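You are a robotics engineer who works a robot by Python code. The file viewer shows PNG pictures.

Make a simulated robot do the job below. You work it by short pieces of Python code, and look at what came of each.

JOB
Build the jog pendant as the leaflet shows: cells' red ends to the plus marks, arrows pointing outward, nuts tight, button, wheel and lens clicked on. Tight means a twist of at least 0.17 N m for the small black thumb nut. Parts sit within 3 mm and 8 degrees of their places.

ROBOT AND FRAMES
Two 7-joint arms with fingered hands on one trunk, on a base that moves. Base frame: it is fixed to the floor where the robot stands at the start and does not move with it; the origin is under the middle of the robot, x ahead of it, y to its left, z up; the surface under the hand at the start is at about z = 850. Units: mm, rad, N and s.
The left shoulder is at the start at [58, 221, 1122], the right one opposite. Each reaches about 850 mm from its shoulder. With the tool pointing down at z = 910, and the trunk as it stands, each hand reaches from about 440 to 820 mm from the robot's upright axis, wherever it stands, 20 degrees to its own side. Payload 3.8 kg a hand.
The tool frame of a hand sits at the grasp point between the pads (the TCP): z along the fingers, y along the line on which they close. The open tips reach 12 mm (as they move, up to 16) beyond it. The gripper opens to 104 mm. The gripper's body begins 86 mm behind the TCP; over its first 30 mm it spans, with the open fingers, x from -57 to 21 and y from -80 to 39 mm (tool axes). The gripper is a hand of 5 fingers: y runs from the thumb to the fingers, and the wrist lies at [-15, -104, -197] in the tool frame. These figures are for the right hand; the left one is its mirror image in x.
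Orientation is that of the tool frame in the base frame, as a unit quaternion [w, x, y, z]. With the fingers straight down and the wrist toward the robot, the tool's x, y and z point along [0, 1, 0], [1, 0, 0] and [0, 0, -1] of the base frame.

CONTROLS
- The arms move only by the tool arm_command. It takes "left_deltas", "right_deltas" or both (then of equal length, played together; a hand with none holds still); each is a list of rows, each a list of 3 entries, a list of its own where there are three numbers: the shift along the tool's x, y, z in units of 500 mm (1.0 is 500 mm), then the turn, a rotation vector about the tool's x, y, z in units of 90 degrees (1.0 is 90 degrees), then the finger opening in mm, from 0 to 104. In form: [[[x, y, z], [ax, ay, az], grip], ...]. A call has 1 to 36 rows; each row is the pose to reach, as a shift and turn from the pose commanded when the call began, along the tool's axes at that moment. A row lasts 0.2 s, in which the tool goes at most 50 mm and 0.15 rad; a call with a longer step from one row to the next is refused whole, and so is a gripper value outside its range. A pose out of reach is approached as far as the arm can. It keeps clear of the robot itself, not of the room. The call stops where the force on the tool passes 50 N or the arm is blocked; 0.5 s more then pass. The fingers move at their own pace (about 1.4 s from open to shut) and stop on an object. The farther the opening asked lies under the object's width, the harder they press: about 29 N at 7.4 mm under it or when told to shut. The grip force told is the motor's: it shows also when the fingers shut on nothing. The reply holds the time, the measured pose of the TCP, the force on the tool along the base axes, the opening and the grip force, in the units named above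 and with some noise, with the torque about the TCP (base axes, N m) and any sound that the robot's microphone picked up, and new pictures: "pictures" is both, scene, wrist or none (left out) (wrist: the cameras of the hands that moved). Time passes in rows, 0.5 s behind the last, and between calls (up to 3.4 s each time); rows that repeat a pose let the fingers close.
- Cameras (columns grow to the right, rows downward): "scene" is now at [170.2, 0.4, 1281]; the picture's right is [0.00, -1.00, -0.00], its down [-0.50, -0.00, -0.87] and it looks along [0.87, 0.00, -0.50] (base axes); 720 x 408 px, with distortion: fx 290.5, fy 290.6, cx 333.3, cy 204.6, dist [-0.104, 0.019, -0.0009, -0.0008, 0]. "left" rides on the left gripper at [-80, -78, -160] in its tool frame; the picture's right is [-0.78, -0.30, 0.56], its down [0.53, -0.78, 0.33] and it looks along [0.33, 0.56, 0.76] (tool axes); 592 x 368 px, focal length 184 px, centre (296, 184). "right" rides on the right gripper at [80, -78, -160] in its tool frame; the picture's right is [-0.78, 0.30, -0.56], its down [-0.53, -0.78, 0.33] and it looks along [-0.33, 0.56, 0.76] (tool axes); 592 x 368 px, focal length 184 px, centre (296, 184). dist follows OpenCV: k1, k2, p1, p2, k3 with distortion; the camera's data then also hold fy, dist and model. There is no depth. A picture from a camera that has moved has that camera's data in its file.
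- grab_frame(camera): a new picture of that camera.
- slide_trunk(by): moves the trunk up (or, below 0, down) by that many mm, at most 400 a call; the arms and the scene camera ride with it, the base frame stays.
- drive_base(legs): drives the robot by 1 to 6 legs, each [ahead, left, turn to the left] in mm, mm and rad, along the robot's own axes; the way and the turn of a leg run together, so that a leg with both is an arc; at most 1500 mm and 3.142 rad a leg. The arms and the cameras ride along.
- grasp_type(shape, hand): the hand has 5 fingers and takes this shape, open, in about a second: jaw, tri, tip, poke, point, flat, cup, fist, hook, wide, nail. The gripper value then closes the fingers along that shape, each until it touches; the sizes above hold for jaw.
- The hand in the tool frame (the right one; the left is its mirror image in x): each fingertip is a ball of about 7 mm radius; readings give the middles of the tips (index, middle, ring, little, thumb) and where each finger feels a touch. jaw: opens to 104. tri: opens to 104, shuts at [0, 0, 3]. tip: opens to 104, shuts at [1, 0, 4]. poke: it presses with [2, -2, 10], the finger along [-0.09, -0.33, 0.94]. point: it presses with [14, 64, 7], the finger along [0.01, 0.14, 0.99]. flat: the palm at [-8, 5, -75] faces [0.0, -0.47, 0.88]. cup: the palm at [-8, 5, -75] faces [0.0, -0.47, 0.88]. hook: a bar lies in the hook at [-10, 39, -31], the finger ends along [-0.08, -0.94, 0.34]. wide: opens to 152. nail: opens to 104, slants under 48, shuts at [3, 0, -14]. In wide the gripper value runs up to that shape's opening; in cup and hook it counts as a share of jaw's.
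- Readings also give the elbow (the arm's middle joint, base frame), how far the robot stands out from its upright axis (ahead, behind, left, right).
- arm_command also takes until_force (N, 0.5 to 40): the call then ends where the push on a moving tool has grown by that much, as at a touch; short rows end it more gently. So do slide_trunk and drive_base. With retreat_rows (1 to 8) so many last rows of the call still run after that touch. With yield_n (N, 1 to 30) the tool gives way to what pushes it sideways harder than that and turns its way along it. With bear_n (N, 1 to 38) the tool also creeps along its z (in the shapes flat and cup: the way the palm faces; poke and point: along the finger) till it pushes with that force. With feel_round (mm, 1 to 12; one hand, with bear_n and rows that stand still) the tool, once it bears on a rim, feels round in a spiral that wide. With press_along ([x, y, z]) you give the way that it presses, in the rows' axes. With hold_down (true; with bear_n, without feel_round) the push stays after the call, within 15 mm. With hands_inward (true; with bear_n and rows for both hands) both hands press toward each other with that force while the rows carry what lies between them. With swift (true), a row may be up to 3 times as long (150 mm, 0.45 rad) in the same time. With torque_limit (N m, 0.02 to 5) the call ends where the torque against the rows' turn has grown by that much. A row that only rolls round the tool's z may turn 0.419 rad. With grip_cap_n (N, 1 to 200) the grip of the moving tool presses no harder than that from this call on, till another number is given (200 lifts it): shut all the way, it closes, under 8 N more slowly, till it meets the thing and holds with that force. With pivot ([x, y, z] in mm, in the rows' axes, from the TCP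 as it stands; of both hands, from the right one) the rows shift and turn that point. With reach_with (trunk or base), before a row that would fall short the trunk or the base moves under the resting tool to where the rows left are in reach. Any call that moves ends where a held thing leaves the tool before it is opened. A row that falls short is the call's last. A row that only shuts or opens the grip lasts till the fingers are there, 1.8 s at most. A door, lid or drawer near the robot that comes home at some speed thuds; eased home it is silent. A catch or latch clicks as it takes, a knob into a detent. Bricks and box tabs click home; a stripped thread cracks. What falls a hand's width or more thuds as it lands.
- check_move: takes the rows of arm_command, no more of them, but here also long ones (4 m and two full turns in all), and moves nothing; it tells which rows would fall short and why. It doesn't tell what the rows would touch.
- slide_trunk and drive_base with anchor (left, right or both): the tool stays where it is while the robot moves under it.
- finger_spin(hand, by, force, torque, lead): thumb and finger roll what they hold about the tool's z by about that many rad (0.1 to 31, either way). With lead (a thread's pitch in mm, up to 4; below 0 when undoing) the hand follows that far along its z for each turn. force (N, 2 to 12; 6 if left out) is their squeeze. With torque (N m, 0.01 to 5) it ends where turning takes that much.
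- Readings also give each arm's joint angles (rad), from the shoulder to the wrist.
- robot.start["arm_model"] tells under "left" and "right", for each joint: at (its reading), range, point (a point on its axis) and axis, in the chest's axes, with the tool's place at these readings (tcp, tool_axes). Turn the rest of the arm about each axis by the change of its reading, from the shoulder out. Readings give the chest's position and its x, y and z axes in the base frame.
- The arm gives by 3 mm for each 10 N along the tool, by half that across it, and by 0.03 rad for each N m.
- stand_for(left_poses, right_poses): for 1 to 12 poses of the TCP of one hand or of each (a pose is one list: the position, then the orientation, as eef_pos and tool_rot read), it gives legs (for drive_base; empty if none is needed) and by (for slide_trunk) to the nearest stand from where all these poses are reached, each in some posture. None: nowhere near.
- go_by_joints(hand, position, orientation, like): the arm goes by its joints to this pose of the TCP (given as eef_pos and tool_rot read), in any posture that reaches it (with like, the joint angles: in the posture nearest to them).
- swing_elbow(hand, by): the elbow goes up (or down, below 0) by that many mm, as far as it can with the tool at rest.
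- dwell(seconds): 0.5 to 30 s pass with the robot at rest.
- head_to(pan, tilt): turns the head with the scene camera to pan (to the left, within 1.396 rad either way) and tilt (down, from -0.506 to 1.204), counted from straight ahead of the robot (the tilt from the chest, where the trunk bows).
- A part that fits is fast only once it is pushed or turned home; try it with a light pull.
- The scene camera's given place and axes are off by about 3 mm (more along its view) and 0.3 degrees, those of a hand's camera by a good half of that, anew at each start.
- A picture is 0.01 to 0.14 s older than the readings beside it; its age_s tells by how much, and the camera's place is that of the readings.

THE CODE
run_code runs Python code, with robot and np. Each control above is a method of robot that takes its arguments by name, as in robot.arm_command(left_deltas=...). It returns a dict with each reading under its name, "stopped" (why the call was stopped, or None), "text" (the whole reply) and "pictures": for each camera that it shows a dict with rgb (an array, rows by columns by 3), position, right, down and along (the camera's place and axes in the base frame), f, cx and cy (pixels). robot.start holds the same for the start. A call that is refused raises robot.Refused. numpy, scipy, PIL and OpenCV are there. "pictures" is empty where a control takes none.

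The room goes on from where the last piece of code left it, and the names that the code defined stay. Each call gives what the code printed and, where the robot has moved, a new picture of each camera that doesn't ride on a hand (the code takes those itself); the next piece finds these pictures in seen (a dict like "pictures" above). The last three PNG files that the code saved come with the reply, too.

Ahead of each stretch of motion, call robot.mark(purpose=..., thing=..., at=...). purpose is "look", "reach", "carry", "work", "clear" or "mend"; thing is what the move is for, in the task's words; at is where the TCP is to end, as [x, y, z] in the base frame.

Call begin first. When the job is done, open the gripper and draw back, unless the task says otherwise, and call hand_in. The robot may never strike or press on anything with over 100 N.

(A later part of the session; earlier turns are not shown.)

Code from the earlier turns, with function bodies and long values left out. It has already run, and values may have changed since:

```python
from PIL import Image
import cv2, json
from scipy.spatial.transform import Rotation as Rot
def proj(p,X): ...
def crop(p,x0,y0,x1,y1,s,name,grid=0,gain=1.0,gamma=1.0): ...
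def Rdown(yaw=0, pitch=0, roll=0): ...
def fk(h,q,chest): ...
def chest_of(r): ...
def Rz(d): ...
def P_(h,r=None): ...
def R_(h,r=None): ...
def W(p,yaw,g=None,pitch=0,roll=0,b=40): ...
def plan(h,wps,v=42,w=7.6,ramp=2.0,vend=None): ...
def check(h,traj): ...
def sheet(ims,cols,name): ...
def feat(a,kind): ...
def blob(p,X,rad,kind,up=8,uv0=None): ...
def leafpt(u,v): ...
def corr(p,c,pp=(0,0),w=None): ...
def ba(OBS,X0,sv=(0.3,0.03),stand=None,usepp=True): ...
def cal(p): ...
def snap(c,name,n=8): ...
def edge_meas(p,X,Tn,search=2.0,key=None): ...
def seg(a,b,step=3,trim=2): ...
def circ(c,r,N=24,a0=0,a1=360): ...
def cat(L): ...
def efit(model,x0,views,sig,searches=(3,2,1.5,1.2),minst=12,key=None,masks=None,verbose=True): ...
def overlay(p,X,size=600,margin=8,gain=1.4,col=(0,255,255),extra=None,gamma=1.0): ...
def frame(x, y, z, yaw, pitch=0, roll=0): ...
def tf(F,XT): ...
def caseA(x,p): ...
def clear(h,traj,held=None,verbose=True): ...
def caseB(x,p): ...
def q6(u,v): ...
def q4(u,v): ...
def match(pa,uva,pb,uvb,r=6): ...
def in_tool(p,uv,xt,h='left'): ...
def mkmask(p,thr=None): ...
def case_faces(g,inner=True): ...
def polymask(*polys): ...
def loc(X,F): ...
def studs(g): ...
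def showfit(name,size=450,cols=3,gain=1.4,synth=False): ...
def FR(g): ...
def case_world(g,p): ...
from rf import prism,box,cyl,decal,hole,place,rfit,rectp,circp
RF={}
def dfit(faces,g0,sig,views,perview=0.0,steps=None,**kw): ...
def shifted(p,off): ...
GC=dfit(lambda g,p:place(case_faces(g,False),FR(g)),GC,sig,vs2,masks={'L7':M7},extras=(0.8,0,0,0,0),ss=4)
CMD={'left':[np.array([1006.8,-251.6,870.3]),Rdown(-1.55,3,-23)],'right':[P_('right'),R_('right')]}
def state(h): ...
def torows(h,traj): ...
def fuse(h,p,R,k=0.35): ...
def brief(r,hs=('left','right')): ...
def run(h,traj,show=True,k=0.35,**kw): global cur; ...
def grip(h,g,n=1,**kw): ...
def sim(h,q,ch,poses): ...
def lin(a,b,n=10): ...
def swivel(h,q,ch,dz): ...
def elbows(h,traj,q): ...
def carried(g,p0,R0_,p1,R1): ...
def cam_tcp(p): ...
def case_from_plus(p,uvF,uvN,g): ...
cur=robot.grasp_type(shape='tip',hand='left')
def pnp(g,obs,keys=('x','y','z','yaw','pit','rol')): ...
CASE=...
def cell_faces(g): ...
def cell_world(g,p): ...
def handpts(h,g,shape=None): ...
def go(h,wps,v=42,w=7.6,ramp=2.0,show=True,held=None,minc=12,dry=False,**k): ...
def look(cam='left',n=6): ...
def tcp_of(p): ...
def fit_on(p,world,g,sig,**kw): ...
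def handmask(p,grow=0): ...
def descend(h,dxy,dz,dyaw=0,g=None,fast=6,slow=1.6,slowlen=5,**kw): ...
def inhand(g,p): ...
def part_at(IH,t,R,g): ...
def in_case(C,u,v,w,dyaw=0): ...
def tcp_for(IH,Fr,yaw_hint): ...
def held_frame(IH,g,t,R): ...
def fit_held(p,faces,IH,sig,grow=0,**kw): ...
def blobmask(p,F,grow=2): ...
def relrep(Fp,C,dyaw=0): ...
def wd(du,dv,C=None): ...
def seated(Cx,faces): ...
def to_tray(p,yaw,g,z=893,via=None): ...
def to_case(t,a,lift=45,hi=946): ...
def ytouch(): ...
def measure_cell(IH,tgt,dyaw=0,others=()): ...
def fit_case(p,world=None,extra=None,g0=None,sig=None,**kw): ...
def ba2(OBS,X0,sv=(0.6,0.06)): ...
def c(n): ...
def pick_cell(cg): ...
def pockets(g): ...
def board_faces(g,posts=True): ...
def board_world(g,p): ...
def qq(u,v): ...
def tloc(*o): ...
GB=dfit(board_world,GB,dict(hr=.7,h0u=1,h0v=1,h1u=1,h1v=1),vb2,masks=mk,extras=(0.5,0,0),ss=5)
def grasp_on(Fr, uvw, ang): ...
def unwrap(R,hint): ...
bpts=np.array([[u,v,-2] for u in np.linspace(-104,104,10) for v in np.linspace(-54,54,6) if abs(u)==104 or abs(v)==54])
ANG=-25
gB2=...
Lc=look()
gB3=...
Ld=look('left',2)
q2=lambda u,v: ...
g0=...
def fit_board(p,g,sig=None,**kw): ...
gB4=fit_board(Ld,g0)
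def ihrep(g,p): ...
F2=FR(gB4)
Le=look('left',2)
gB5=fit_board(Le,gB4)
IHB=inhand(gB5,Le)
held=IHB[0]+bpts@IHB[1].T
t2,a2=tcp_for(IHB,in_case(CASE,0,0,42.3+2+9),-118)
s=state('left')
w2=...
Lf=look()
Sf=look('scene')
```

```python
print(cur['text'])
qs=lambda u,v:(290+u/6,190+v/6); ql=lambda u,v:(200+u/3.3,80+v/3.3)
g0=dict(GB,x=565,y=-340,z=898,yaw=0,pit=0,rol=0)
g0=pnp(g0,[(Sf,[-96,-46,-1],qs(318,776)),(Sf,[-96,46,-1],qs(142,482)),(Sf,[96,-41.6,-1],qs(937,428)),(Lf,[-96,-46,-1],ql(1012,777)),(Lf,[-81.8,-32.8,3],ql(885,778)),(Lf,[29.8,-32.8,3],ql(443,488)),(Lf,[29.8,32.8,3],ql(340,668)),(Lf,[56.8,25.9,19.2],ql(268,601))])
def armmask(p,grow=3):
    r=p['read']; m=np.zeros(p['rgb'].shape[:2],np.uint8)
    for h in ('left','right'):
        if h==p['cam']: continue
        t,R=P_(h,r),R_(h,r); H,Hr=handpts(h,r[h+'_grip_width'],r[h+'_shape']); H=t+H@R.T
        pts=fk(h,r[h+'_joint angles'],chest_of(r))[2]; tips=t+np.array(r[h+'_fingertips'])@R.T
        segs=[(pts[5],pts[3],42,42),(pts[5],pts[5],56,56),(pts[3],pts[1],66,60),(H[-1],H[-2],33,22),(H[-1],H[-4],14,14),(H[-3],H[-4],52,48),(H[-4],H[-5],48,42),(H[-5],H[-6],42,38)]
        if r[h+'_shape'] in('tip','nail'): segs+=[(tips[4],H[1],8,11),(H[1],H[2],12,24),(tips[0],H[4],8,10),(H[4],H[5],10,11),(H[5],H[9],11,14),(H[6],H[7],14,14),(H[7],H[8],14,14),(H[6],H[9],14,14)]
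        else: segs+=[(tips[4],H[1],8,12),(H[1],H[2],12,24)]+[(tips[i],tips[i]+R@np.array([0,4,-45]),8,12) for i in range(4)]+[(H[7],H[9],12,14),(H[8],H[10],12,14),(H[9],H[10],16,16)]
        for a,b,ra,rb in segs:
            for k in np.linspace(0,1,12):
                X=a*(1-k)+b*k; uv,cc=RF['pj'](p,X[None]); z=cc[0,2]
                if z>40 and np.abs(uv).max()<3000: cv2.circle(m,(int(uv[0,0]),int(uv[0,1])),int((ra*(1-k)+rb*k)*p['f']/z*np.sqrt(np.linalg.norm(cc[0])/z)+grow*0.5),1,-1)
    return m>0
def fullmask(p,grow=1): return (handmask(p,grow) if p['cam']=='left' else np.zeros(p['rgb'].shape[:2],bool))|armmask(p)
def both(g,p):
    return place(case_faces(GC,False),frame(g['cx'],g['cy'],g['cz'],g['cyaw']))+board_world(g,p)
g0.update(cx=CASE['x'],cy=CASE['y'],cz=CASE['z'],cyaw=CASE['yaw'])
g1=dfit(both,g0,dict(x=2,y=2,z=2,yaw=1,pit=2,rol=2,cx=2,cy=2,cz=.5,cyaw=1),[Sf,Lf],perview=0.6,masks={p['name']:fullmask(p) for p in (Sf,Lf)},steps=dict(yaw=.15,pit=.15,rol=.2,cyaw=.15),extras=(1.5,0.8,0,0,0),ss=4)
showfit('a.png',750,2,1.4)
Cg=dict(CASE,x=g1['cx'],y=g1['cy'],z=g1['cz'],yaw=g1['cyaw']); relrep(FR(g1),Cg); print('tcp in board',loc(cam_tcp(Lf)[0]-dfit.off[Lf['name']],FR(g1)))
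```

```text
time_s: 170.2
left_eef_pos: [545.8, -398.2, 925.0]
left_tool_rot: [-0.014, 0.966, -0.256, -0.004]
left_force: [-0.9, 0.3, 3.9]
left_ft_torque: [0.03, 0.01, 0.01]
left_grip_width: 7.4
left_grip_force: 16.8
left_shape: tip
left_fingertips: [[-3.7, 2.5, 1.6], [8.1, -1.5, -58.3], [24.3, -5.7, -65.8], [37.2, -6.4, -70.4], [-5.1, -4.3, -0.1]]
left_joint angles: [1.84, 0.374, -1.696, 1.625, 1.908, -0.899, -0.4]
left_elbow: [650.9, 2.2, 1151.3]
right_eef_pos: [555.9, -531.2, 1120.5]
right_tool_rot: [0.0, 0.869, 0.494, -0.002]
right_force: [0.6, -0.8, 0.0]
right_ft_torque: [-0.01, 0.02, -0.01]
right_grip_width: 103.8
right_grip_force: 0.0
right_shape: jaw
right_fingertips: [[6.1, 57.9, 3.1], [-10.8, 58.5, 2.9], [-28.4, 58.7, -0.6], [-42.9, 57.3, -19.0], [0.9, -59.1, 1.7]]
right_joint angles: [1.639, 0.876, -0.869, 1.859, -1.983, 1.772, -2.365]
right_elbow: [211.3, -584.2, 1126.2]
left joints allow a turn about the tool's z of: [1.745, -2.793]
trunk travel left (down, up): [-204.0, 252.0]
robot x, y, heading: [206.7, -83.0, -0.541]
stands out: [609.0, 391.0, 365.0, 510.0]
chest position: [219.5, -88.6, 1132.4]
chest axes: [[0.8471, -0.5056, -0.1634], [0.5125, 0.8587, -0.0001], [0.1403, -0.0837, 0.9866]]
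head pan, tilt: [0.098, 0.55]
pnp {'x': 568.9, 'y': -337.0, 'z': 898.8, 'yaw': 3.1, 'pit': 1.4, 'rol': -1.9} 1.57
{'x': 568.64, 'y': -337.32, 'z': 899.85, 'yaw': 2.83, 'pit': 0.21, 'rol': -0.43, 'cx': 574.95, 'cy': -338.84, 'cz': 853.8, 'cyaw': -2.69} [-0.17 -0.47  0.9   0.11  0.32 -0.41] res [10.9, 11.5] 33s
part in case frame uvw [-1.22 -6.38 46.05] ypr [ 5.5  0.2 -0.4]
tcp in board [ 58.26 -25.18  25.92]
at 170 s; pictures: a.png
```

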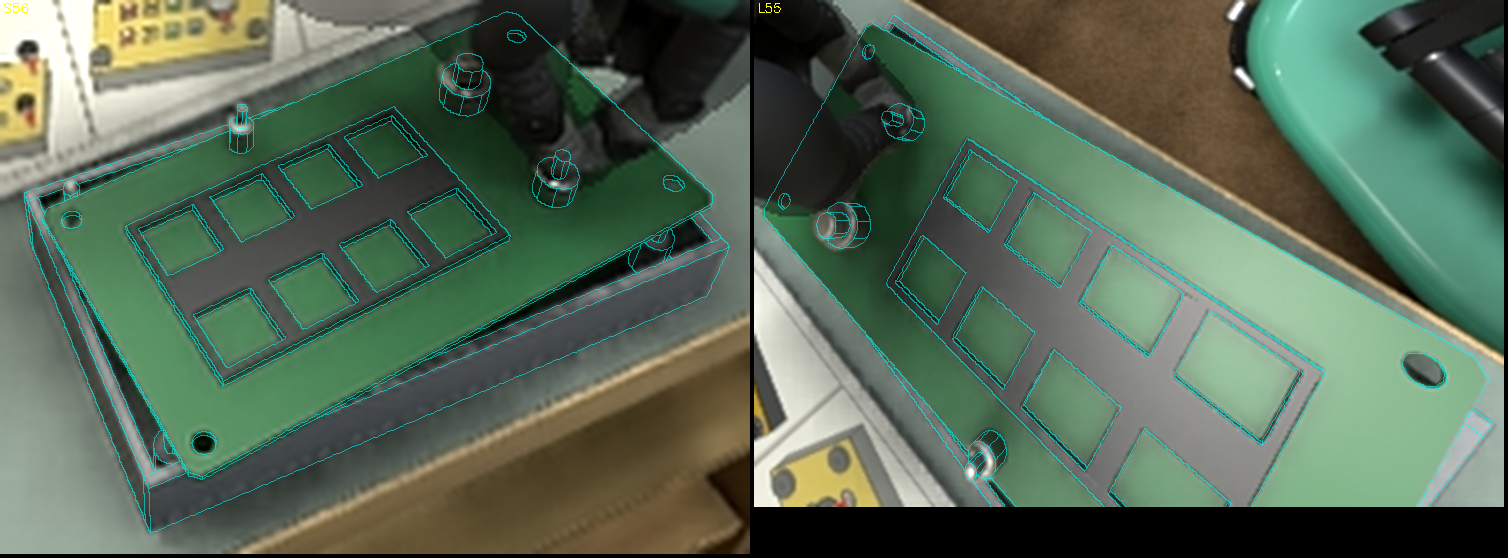

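```python
robot.mark(purpose='mend',thing='board lying on the stud tops',at=[548,-395,912])
GC['sh']=44.0
s=state('left'); CMD['left']=[np.array([546.3,-397.6,921.5]),Rdown(-119.9,-1.7,-1.0)]
s=state('left'); q=s.copy(); q[2]+=2.5; q[4:6]=0; q[6]=26
r=run('left',np.array([(s+q)/2,q,q]),k=0.5); print(cur['left_fingertips'])
def measure_board(g,cams=('scene','left'),show=True,sig=None):
    ps=[look(k) for k in cams]
    g=dfit(both,g,sig or dict(x=2,y=2,z=2,yaw=1,pit=2,rol=2),ps,perview=0.8,masks={p['name']:fullmask(p) for p in ps},steps=dict(yaw=.15,pit=.15,rol=.2,cyaw=.15),extras=(1.5,0.8,0,0,0),ss=4)
    if show: showfit('a.png',700,2,1.4)
    Cg=dict(CASE,x=g['cx'],y=g['cy'],z=g['cz'],yaw=g['cyaw']); relrep(FR(g),Cg)
    Lf=[p for p in ps if p['cam']=='left'][0]; tc=cam_tcp(Lf)[0]-dfit.off[Lf['name']]; print('tcp in board',loc(tc,FR(g)))
    F=FR(g); H=np.array([loc(F[0]+F[1]@np.array([u,v,-2]),FR(Cg))-[u,v,44] for u,v in studs(GC)]); print('hole - stud top (NL,FL,FR,NR)',H.round(2).tolist())
    return g,H,tc
g1.update(cx=574.9,cy=-339.1,cz=853.7,cyaw=-2.8)
g2,H,tc=measure_board(g1)
```

```text
t=171.3 stop=None
 left: p=[546.9, -398.7, 922.0] ypr=[-119.8, -0.0, 0.1] F=[0.0, 0.0, 0.6] T=[-0.01, -0.01, -0.01] w=27.6 gf=0.1 elbow=[647.9, 8.6, 1151.0]
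[[-0.1, 19.9, 4.1], [7.7, -4.3, -48.2], [25.1, -7.2, -55.4], [36.7, -7.9, -62.2], [-0.1, -21.9, 3.0]]
{'x': 569.76, 'y': -337.62, 'z': 900.58, 'yaw': 3.46, 'pit': 0.68, 'rol': -0.31} [-0.28 -0.3   1.13  0.7  -0.19 -0.99] res [11.6, 14.4] 24s
part in case frame uvw [-1.23 -5.2  46.88] ypr [ 6.3  0.7 -0.3]
tcp in board [ 57.21 -26.29  22.75]
hole - stud top (NL,FL,FR,NR) [[4.35, -15.41, 2.26], [-5.69, -15.96, 1.76], [-6.37, 5.0, -0.48], [2.71, 5.5, -0.03]]
at 171 s; pictures: scene, a.png
```

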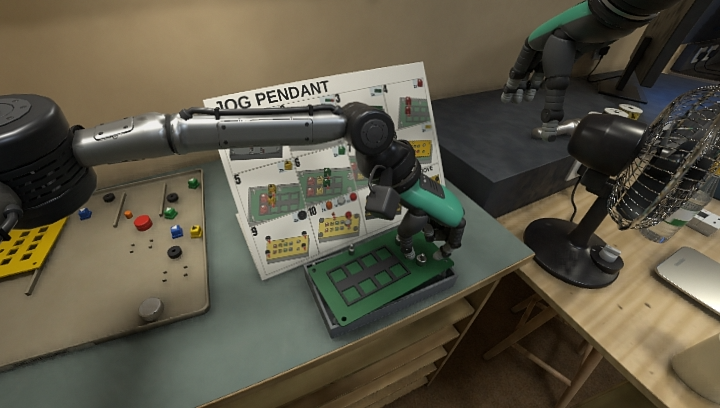

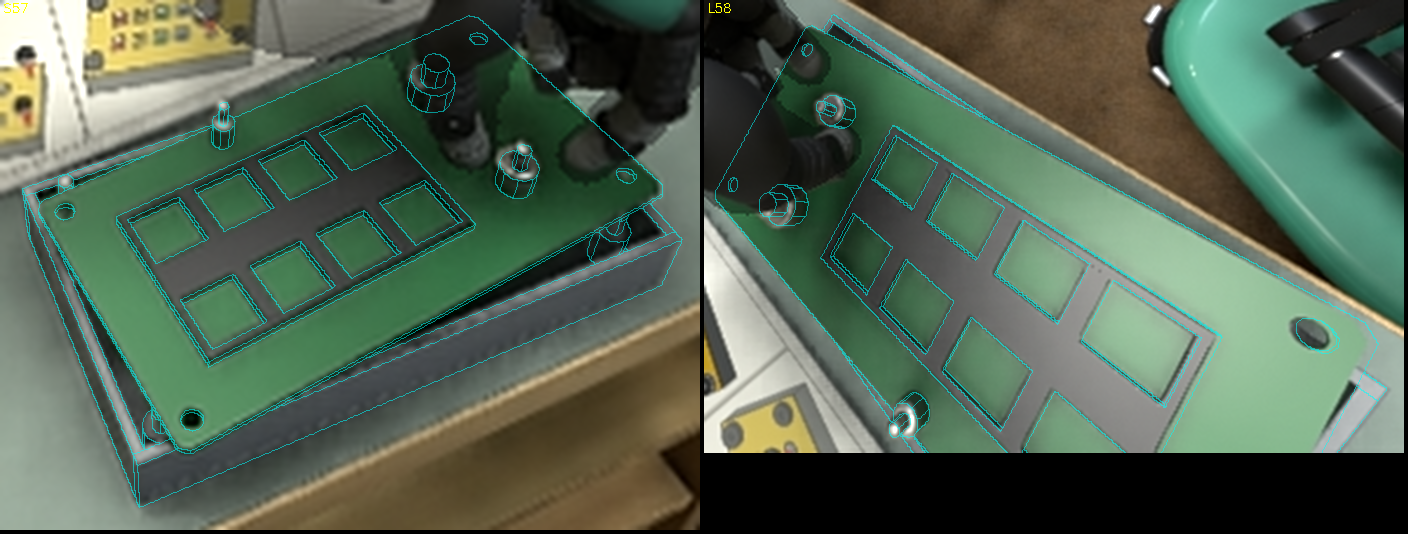

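```python
def dfit2(faces,g0,sig,views,perview=0.0,coarse=(3,2.2,1.5,1.2),fine=(0.8,0.4,0,0),**kw):
    vb=kw.pop('verbose',True); kc=dict(kw); kc['ss']=3
    g=dfit(faces,g0,sig,views,perview=perview,extras=coarse,hp=7,margin=9,verbose=False,**kc); o1=dict(dfit.off)
    vs=[shifted(p,o1[p['name']]) for p in views] if perview else views
    g=dfit(faces,g,sig,vs,perview=perview,extras=fine,verbose=vb,**kw)
    if perview: dfit.off={k:o1[k]+dfit.off[k] for k in o1}; print('offs',{k:v.round(2).tolist() for k,v in dfit.off.items()})
    return g
def measure_board(g,ps=None,show=True,sig=None):
    ps=ps or [look(k) for k in ('scene','left')]
    g=dfit2(both,g,sig or dict(x=2,y=2,z=2,yaw=1,pit=2,rol=2),ps,perview=0.9,masks={p['name']:fullmask(p) for p in ps},steps=dict(yaw=.15,pit=.15,rol=.2,cyaw=.15),ss=4)
    if show: showfit('a.png',700,2,1.4)
    Cg=dict(CASE,x=g['cx'],y=g['cy'],z=g['cz'],yaw=g['cyaw']); relrep(FR(g),Cg)
    Lf=[p for p in ps if p['cam']=='left'][0]; tc=cam_tcp(Lf)[0]-dfit.off[Lf['name']]; print('tcp in board',loc(tc,FR(g)))
    F=FR(g); H=np.array([loc(F[0]+F[1]@np.array([u,v,-2]),FR(Cg))-[u,v,44] for u,v in studs(GC)]); print('hole - stud top (NL,FL,FR,NR)',H.round(2).tolist())
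    return g,H,tc
g2,H,tc=measure_board(g1,[c('S57'),c('L58')])
```

```text
{'x': 570.44, 'y': -337.96, 'z': 899.54, 'yaw': 3.43, 'pit': 0.41, 'rol': -0.7} [ 0.67 -0.44  0.4  -0.47 -0.2   1.1 ] res [11.5, 12.4] 19s
offs {'S57': [-1.09, 0.04, 2.61], 'L58': [0.57, -0.2, -1.07]}
part in case frame uvw [-0.92 -4.51 45.84] ypr [ 6.2  0.4 -0.7]
tcp in board [ 56.94 -26.95  23.41]
hole - stud top (NL,FL,FR,NR) [[4.63, -14.68, 1.09], [-5.36, -15.23, -0.03], [-6.02, 5.63, -1.35], [3.02, 6.13, -0.33]]
at 171 s; pictures: a.png
```

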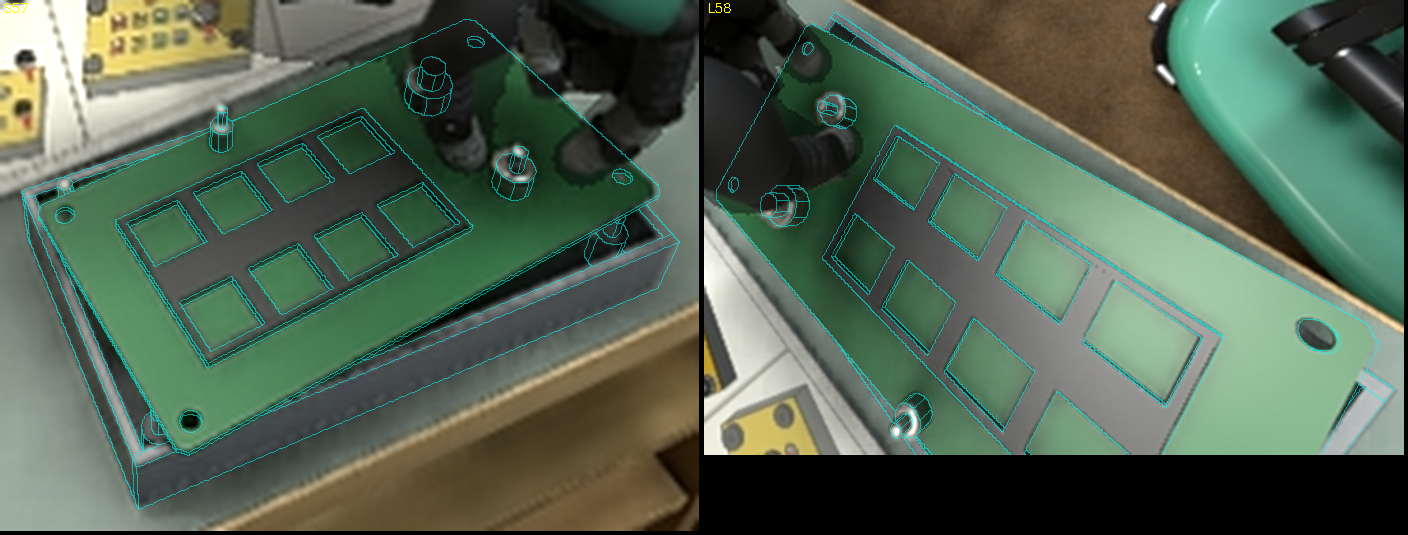

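```python
F=FR(g2); dl=np.array([56.8,-24,12.6])-loc(tc,F); dw=F[1]@dl
r=descend('left',dw[:2],dw[2],dyaw=7,fast=2.5,slowlen=3,slow=1.0,until_force=2.5)
Lb=look(); gq=fit_board(Lb,dict(g2,z=899.7,pit=0,rol=0),dict(x=2,y=2,z=1.5,yaw=1)); print('tcp in board',loc(cam_tcp(Lb)[0],FR(gq)),cur['left_fingertips'])
```

```text
t=173.0 stop=None
 left: p=[550.3, -396.8, 912.8] ypr=[-112.8, -0.1, -0.0] F=[0.0, 0.5, 1.0] T=[0.02, -0.03, 0.0] w=27.8 gf=0.1 elbow=[653.3, 15.1, 1157.4]
{'x': 569.71, 'y': -338.67, 'z': 899.12, 'yaw': 3.42} [] res [13.3] 8s
tcp in board [ 56.44 -23.67  13.2 ] [[-0.1, 19.9, 4.1], [7.7, -4.3, -48.2], [25.3, -6.1, -55.0], [36.1, -8.1, -62.2], [-0.4, -21.1, 3.6]]
at 173 s; pictures: scene
```

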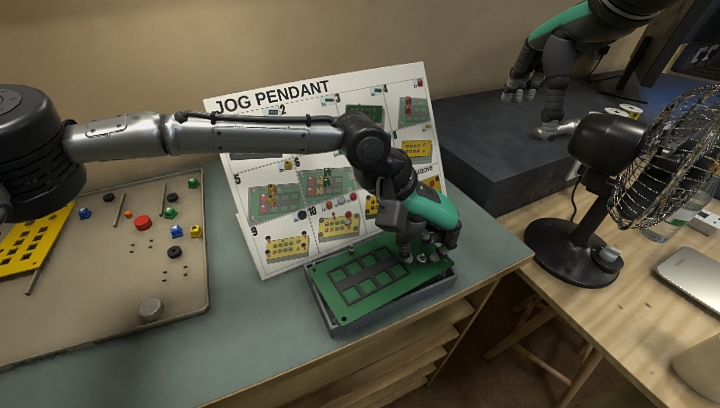

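```python
s=state('left'); s[2]-=0.9
s2=s.copy(); s2[6]=0
r=run('left',np.array([s,s2,s2,s2,s2]),grip_cap_n=16,k=0.1)
assert cur['left_grip_force']>10 and cur['left_grip_width']>8
robot.mark(purpose='carry',thing='board onto the studs',at=[548,-395,891])
s=state('left'); a_=s.copy(); a_[2]+=3; a_[4]=-3.2; b_=a_.copy(); b_[:2]+=wd(-1.4,-1.8); b_[3]-=6.2
tr=[s+(a_-s)*k for k in (0.4,0.8,1)]+[a_+(b_-a_)*k for k in (0.15,0.38,0.62,0.85,1)]
r=run('left',np.array(tr),k=0.2)
g0=dict(g2,x=574.9,y=-339.1,z=902,yaw=-2.8,pit=0,rol=0)
ps=[look('scene',4),look('left',4)]
g3,H,tc=measure_board(g0,ps)
```

```text
t=174.4 stop=None
 left: p=[550.2, -398.3, 911.1] ypr=[-112.8, -0.0, 0.0] F=[0.1, 0.2, 2.6] T=[-0.06, 0.03, -0.04] w=13.6 gf=16.6 elbow=[651.3, 13.6, 1156.9]
 EXTRA: left_mean force: [0.13, 0.16, 2.66] | left_touch: [[-1.2, 9.5, 4.5], -, -, -, [-1.5, -7.7, 2.8]] | right_mean force: [0.25, -0.01, 0.14]
t=176.3 stop=None
 left: p=[548.6, -395.8, 913.2] ypr=[-118.9, -3.2, -0.1] F=[0.6, 0.1, -1.7] T=[-0.09, 0.02, -0.03] w=12.2 gf=16.0 elbow=[650.4, 5.4, 1153.5]
 EXTRA: left_touch: [[-3.0, 8.7, 5.3], -, -, -, [-1.3, -7.8, 1.8]]
{'x': 575.85, 'y': -339.87, 'z': 901.5, 'yaw': -4.06, 'pit': -0.15, 'rol': 1.34} [ 0.46 -0.39 -0.21  0.07  0.16 -0.19] res [10.7, 12.3] 22s
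offs {'S60': [-0.03, -0.18, 1.41], 'L61': [-0.09, 0.39, -0.1]}
part in case frame uvw [ 0.73  0.99 47.8 ] ypr [-1.3 -0.2  1.3]
tcp in board [ 57.15 -22.84  12.37]
hole - stud top (NL,FL,FR,NR) [[-0.25, 3.16, 0.47], [1.76, 3.12, 2.62], [1.62, -1.09, 3.03], [-0.2, -1.05, 1.09]]
at 176 s; pictures: scene, a.png
```

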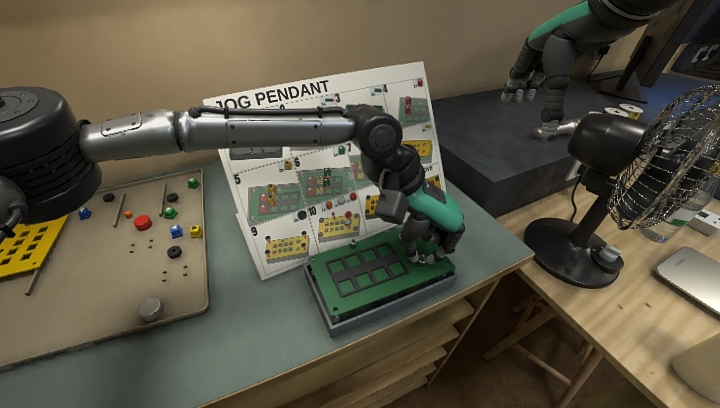

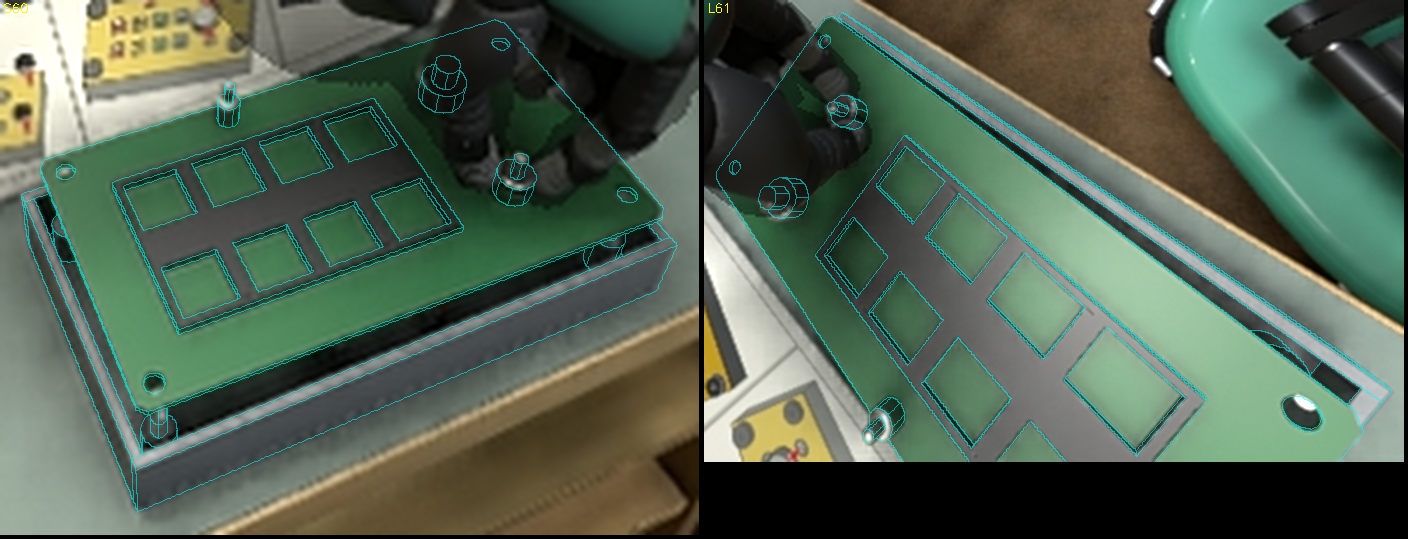

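```python
s=state('left'); b_=s.copy(); b_[:2]+=wd(-0.2,0.25); b_[3]+=1.2
r=run('left',np.array([s+(b_-s)*k for k in (0.5,1)]),k=0.0)
g0=dict(g3,x=574.9,y=-339.1,yaw=-2.8)
ps=[look('scene',4),look('left',4)]
g3,H,tc=measure_board(g0,ps)
Lf=ps[1]; model,x,Vs=dfit.last
uv=proj(Lf,FR(g3)[0]+dfit.off[Lf['name']]+FR(g3)[1]@np.array([-96,-46,0])); crop(Lf,uv[0]-30,uv[1]-25,uv[0]+30,uv[1]+20,9,'b.png')
```

```text
t=177.0 stop=None
 left: p=[549.6, -395.6, 913.4] ypr=[-117.9, -3.4, -0.1] F=[0.9, 0.2, -1.3] T=[-0.07, 0.04, 0.02] w=11.9 gf=16.3 elbow=[649.3, 4.6, 1155.1]
 EXTRA: left_touch: [[-2.1, 9.5, 4.4], -, -, -, [-2.8, -8.3, 2.6]]
{'x': 575.21, 'y': -338.69, 'z': 899.12, 'yaw': -1.44, 'pit': -1.32, 'rol': 1.35} [ 1.16 -0.35  1.05  0.14  0.38  2.63] res [11.6, 15.1] 23s
offs {'S62': [-0.4, -0.36, 0.45], 'L63': [-0.2, 1.28, 2.19]}
part in case frame uvw [-0.42  0.29 45.42] ypr [ 1.4 -1.3  1.3]
tcp in board [ 57.85 -24.83  11.3 ]
hole - stud top (NL,FL,FR,NR) [[0.79, -1.91, -3.86], [-1.44, -1.97, -1.7], [-1.44, 2.58, 2.61], [0.58, 2.63, 0.65]]
at 177 s; pictures: scene, a.png, b.png
```

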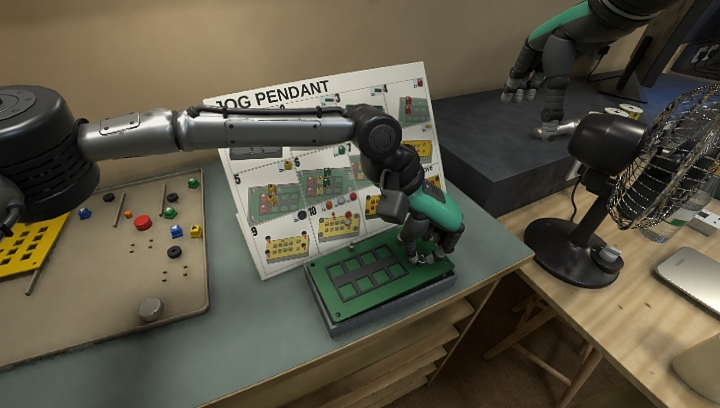

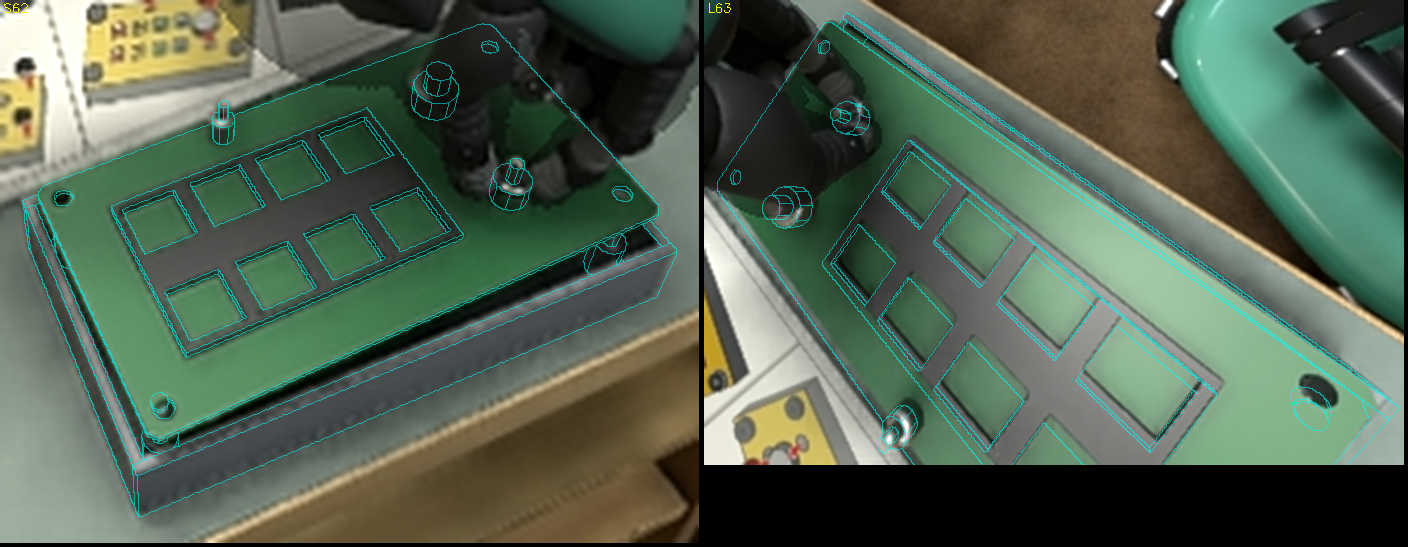

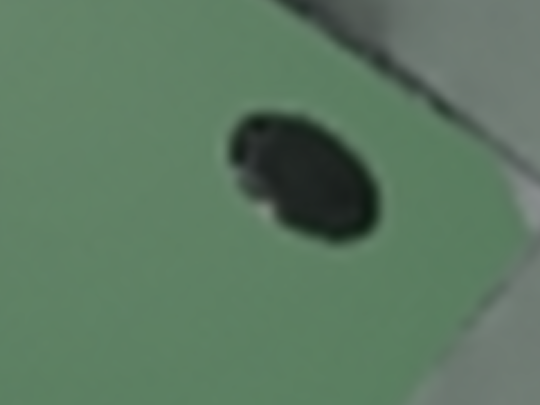

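```python
Sf,Lf=ps
crop(Sf,290,200,480,345,6,'b.png',gain=1.4,grid=20)
def hole_uv(p,g,uv_,kind='dark'):
    X=FR(g)[0]+FR(g)[1]@np.array([*uv_,-1.]); return proj(p,X)
g0=dict(g3,x=573,y=-339.1,z=901,yaw=-0.6,pit=0,rol=1.3)
v=dfit.last[2][1]; k=700/max(v.h,v.w); qL=lambda u,w:(v.roi[0]-0.5+(u-704)/k,v.roi[1]-0.5+w/k)
gL=pnp(g0,[(Lf,[-96,-46,-1],qL(1318,391)),(Lf,[-81.8,-32.8,3],qL(1224,381)),(Lf,[29.8,-32.8,3],qL(909,138)),(Lf,[29.8,32.8,3],qL(823,265)),(Lf,[-27.7,47,19.5],qL(890,438))])
gL=fit_board(Lf,gL); ihrep(gL,Lf)
g3,H,tc=measure_board(dict(g3,**{k:gL[k] for k in ('x','y','z','yaw','pit','rol')}),ps)
```

```text
pnp {'x': 573.0, 'y': -337.2, 'z': 900.3, 'yaw': -0.0, 'pit': 0.2, 'rol': 0.3} 1.59
{'x': 572.25, 'y': -337.2, 'z': 900.51, 'yaw': -0.63, 'pit': -0.47, 'rol': 0.89} [] res [13.0] 8s
tcp in board [ 57.52 -22.94  12.73] tilt about tool xyz [-3.48  0.93 -2.45]
{'x': 572.81, 'y': -336.83, 'z': 901.46, 'yaw': -0.66, 'pit': -0.09, 'rol': 1.38} [ 0.92 -0.57  2.02 -0.08 -0.49  2.08] res [12.4, 12.3] 20s
offs {'S62': [-1.63, 0.19, 2.91], 'L63': [-0.55, -0.38, -1.31]}
part in case frame uvw [-2.17 -2.2  47.76] ypr [ 2.1 -0.1  1.4]
tcp in board [ 57.43 -22.79  13.67]
hole - stud top (NL,FL,FR,NR) [[-0.38, -5.69, 0.51], [-3.82, -5.78, 2.72], [-3.79, 1.39, 2.9], [-0.68, 1.48, 0.9]]
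at 177 s; pictures: b.png, a.png
```

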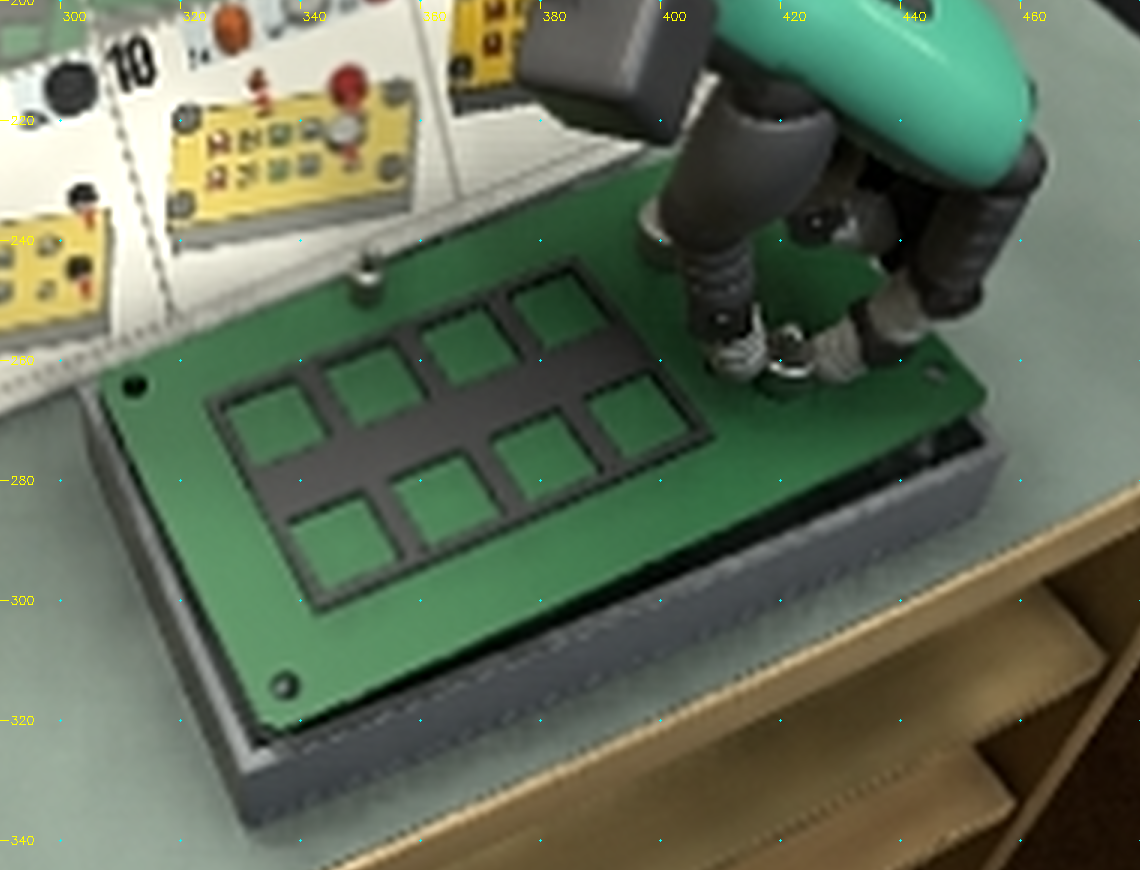

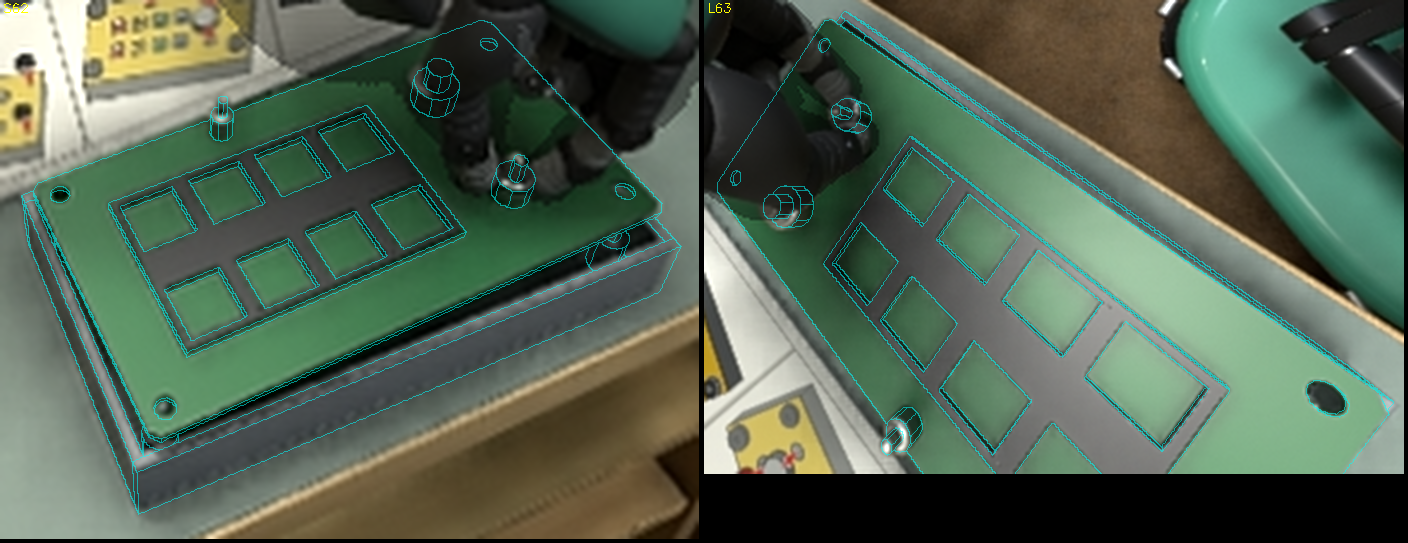

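```python
print(g3, GB, GC, CASE)
ps=[look(k) for k in ('scene','left')]
from PIL import Image
Image.fromarray(cv2.resize(ps[0]['rgb'].astype(np.uint8),None,fx=2,fy=2,interpolation=cv2.INTER_CUBIC)).save('s.png')
Image.fromarray(cv2.resize(ps[1]['rgb'].astype(np.uint8),None,fx=2.5,fy=2.5,interpolation=cv2.INTER_CUBIC)).save('l.png')
print([p['name'] for p in ps])
```

```text
{'L': 209, 'W': 109, 't': 2, 'ch': 3, 'hr': 3.6, 'ku': -26, 'kv': 0, 'pu': 28, 'pv': 38, 'ps': 21.3, 'fw': 3.2, 'fh': 3, 'bu': 56.8, 'bv': 25.9, 'br': 8.727852946272034, 'bh': 10, 'br2': 4.9060349286713265, 'bh2': 19.2, 'wu': 56.8, 'wv': -24, 'wr': 7.0098751028629875, 'wh': 10, 'wr2': 2.530220529798262, 'wh2': 19.2, 'lu': -27.703114818993036, 'lv': 46.93539070017191, 'lr': 4.372884523472904, 'lh': 10.5, 'lr2': 1.805606662242209, 'lh2': 19.5, 'h0u': -96, 'h0v': 46, 'h1u': 96, 'h1v': 41.6, 'x': 572.810355512497, 'y': -336.8284004797695, 'z': 901.4584974467018, 'yaw': -0.6602086563482081, 'pit': -0.0852050654921529, 'rol': 1.3767755966701047, 'cx': 574.9, 'cy': -339.1, 'cz': 853.7, 'cyaw': -2.8} {'L': 209, 'W': 109, 't': 2, 'ch': 3, 'hr': 3.6, 'ku': -26, 'kv': 0, 'pu': 28, 'pv': 38, 'ps': 21.3, 'fw': 3.2, 'fh': 3, 'bu': 56.8, 'bv': 25.9, 'br': 8.727852946272034, 'bh': 10, 'br2': 4.9060349286713265, 'bh2': 19.2, 'wu': 56.8, 'wv': -24, 'wr': 7.0098751028629875, 'wh': 10, 'wr2': 2.530220529798262, 'wh2': 19.2, 'lu': -27.703114818993036, 'lv': 46.93539070017191, 'lr': 4.372884523472904, 'lh': 10.5, 'lr2': 1.805606662242209, 'lh2': 19.5, 'h0u': -96, 'h0v': 46, 'h1u': 96, 'h1v': 41.6, 'x': 748.2373884919855, 'y': 156.38243668116135, 'z': 862.0916166498668, 'yaw': 174.67104780604572, 'pit': -0.10169398713796518, 'rol': -5.165992415102268} {'L': 220, 'W': 120, 'H': 30, 't': 4, 'fl': 4, 'su': 95, 'sv': 47, 'sv2':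 35, 'bh': 21, 'br': 6.2, 'sh': 44.0, 'sr': 2.9, 'cu': 0, 'cv': 0, 'cp': 29, 'eu': 28, 'ew': 13.6, 'et': 3.4, 'eh': 15.5, 'gu': 19, 'gv': 9, 'gl': 6, 'gw': 2.4, 'gh': 11, 's0u': -96, 's0v': -46, 's1u': -96, 's1v': 46, 's2u': 96, 's2v': 41.6, 's3u': 96, 's3v': -41.6, 'x': 1010.2273225580343, 'y': -301.106244266734, 'z': 854.2341438252656, 'yaw': -1.6775641361491596} {'L': 220, 'W': 120, 'H': 30, 't': 4, 'fl': 4, 'su': 95, 'sv': 47, 'sv2': 35, 'bh': 21, 'br': 6.2, 'sh': 42.3, 'sr': 2.9, 'cu': 0, 'cv': 0, 'cp': 29, 'eu': 28, 'ew': 13.6, 'et': 3.4, 'eh': 15.5, 'gu': 19, 'gv': 9, 'gl': 6, 'gw': 2.4, 'gh': 11, 's0u': -96, 's0v': -46, 's1u': -96, 's1v': 46, 's2u': 96, 's2v': 42, 's3u': 96, 's3v': -42, 'x': 574.8, 'y': -339.6, 'z': 853.5, 'yaw': -2.87, 'pit': 0, 'rol': 0}
['S64', 'L65']
at 177 s; pictures: s.png, l.png
```

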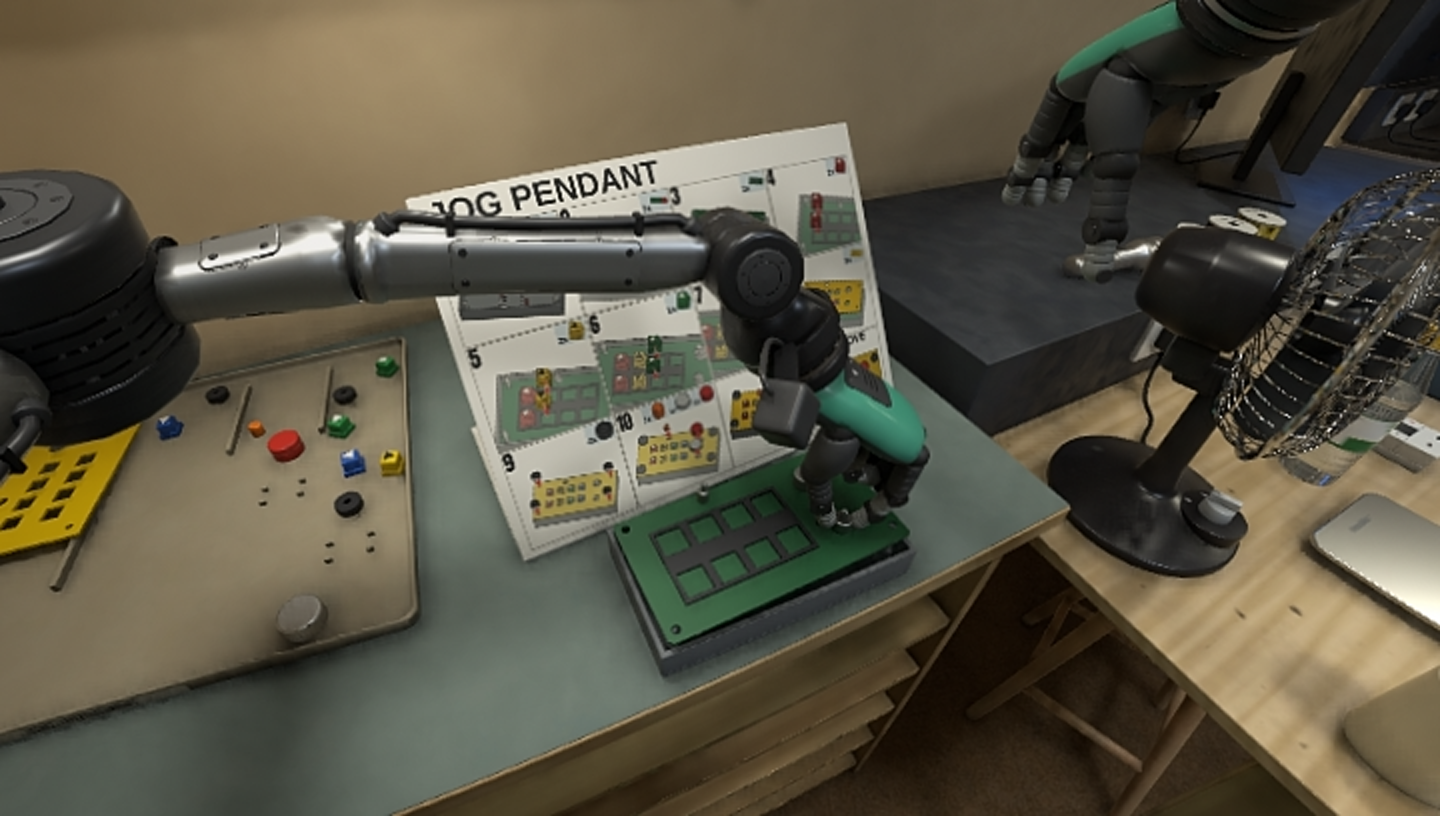

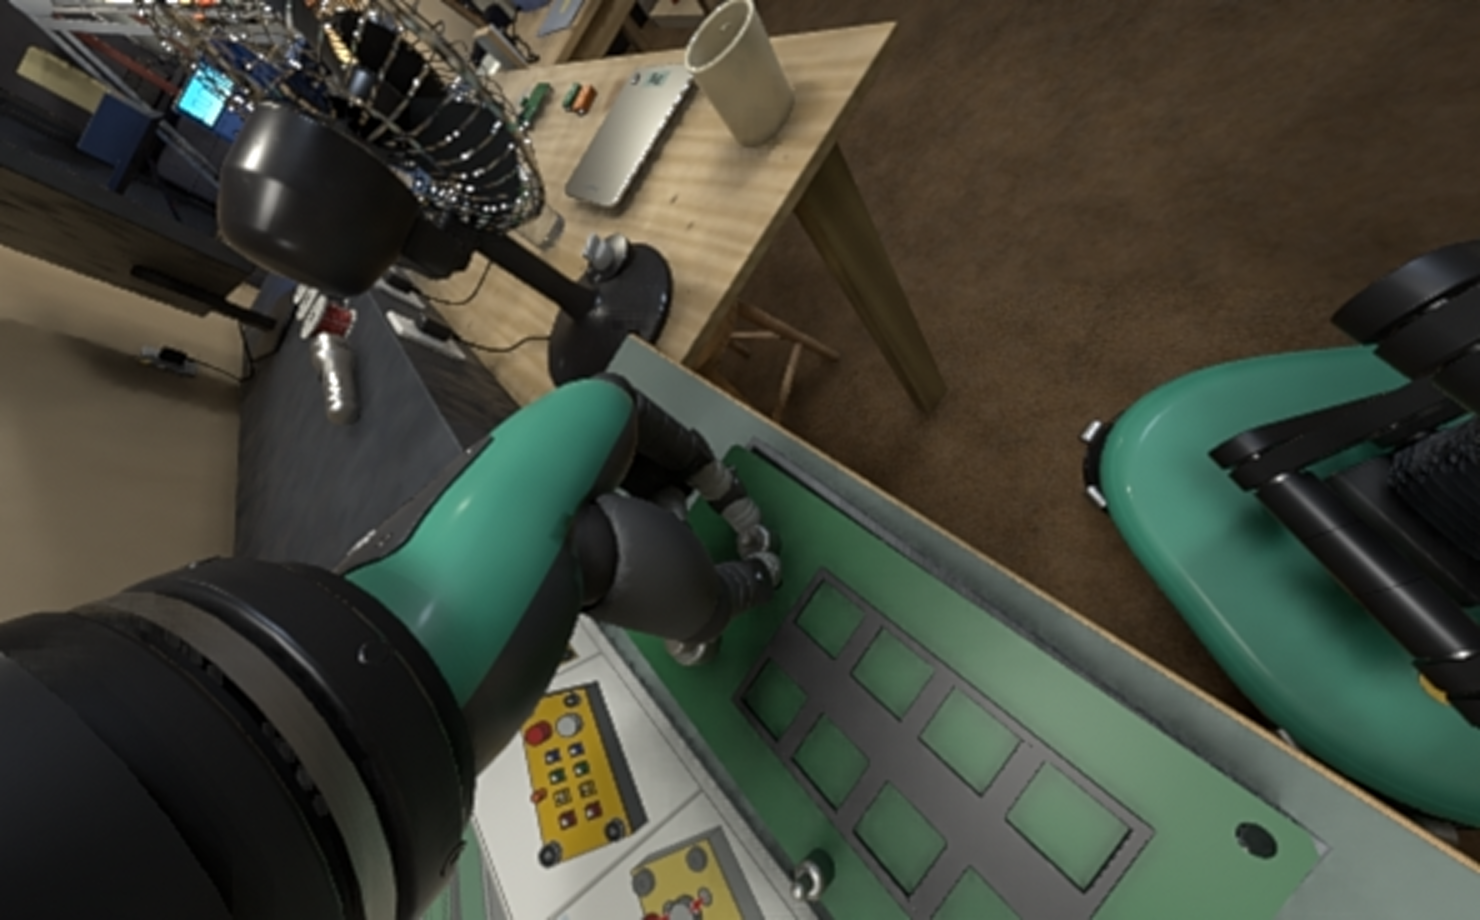

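```python
g4,H,tc=measure_board(g3,ps)
o1=crop(ps[0],295,225,475,345,7,None,gain=1.7)
Image.fromarray(o1).save('s.png')
```

```text
{'x': 572.87, 'y': -336.85, 'z': 901.21, 'yaw': -0.62, 'pit': 0.0, 'rol': 1.28} [ 0.95 -0.41  1.93  0.   -0.22  2.48] res [11.4, 12.4] 19s
offs {'S64': [-1.58, 0.23, 3.32], 'L65': [-0.6, -0.37, -1.07]}
part in case frame uvw [-2.15 -2.14 47.51] ypr [2.2 0.  1.3]
tcp in board [ 57.38 -22.87  13.72]
hole - stud top (NL,FL,FR,NR) [[-0.33, -5.7, 0.49], [-3.83, -5.79, 2.54], [-3.8, 1.52, 2.44], [-0.63, 1.6, 0.58]]
at 177 s; pictures: a.png, s.png
```

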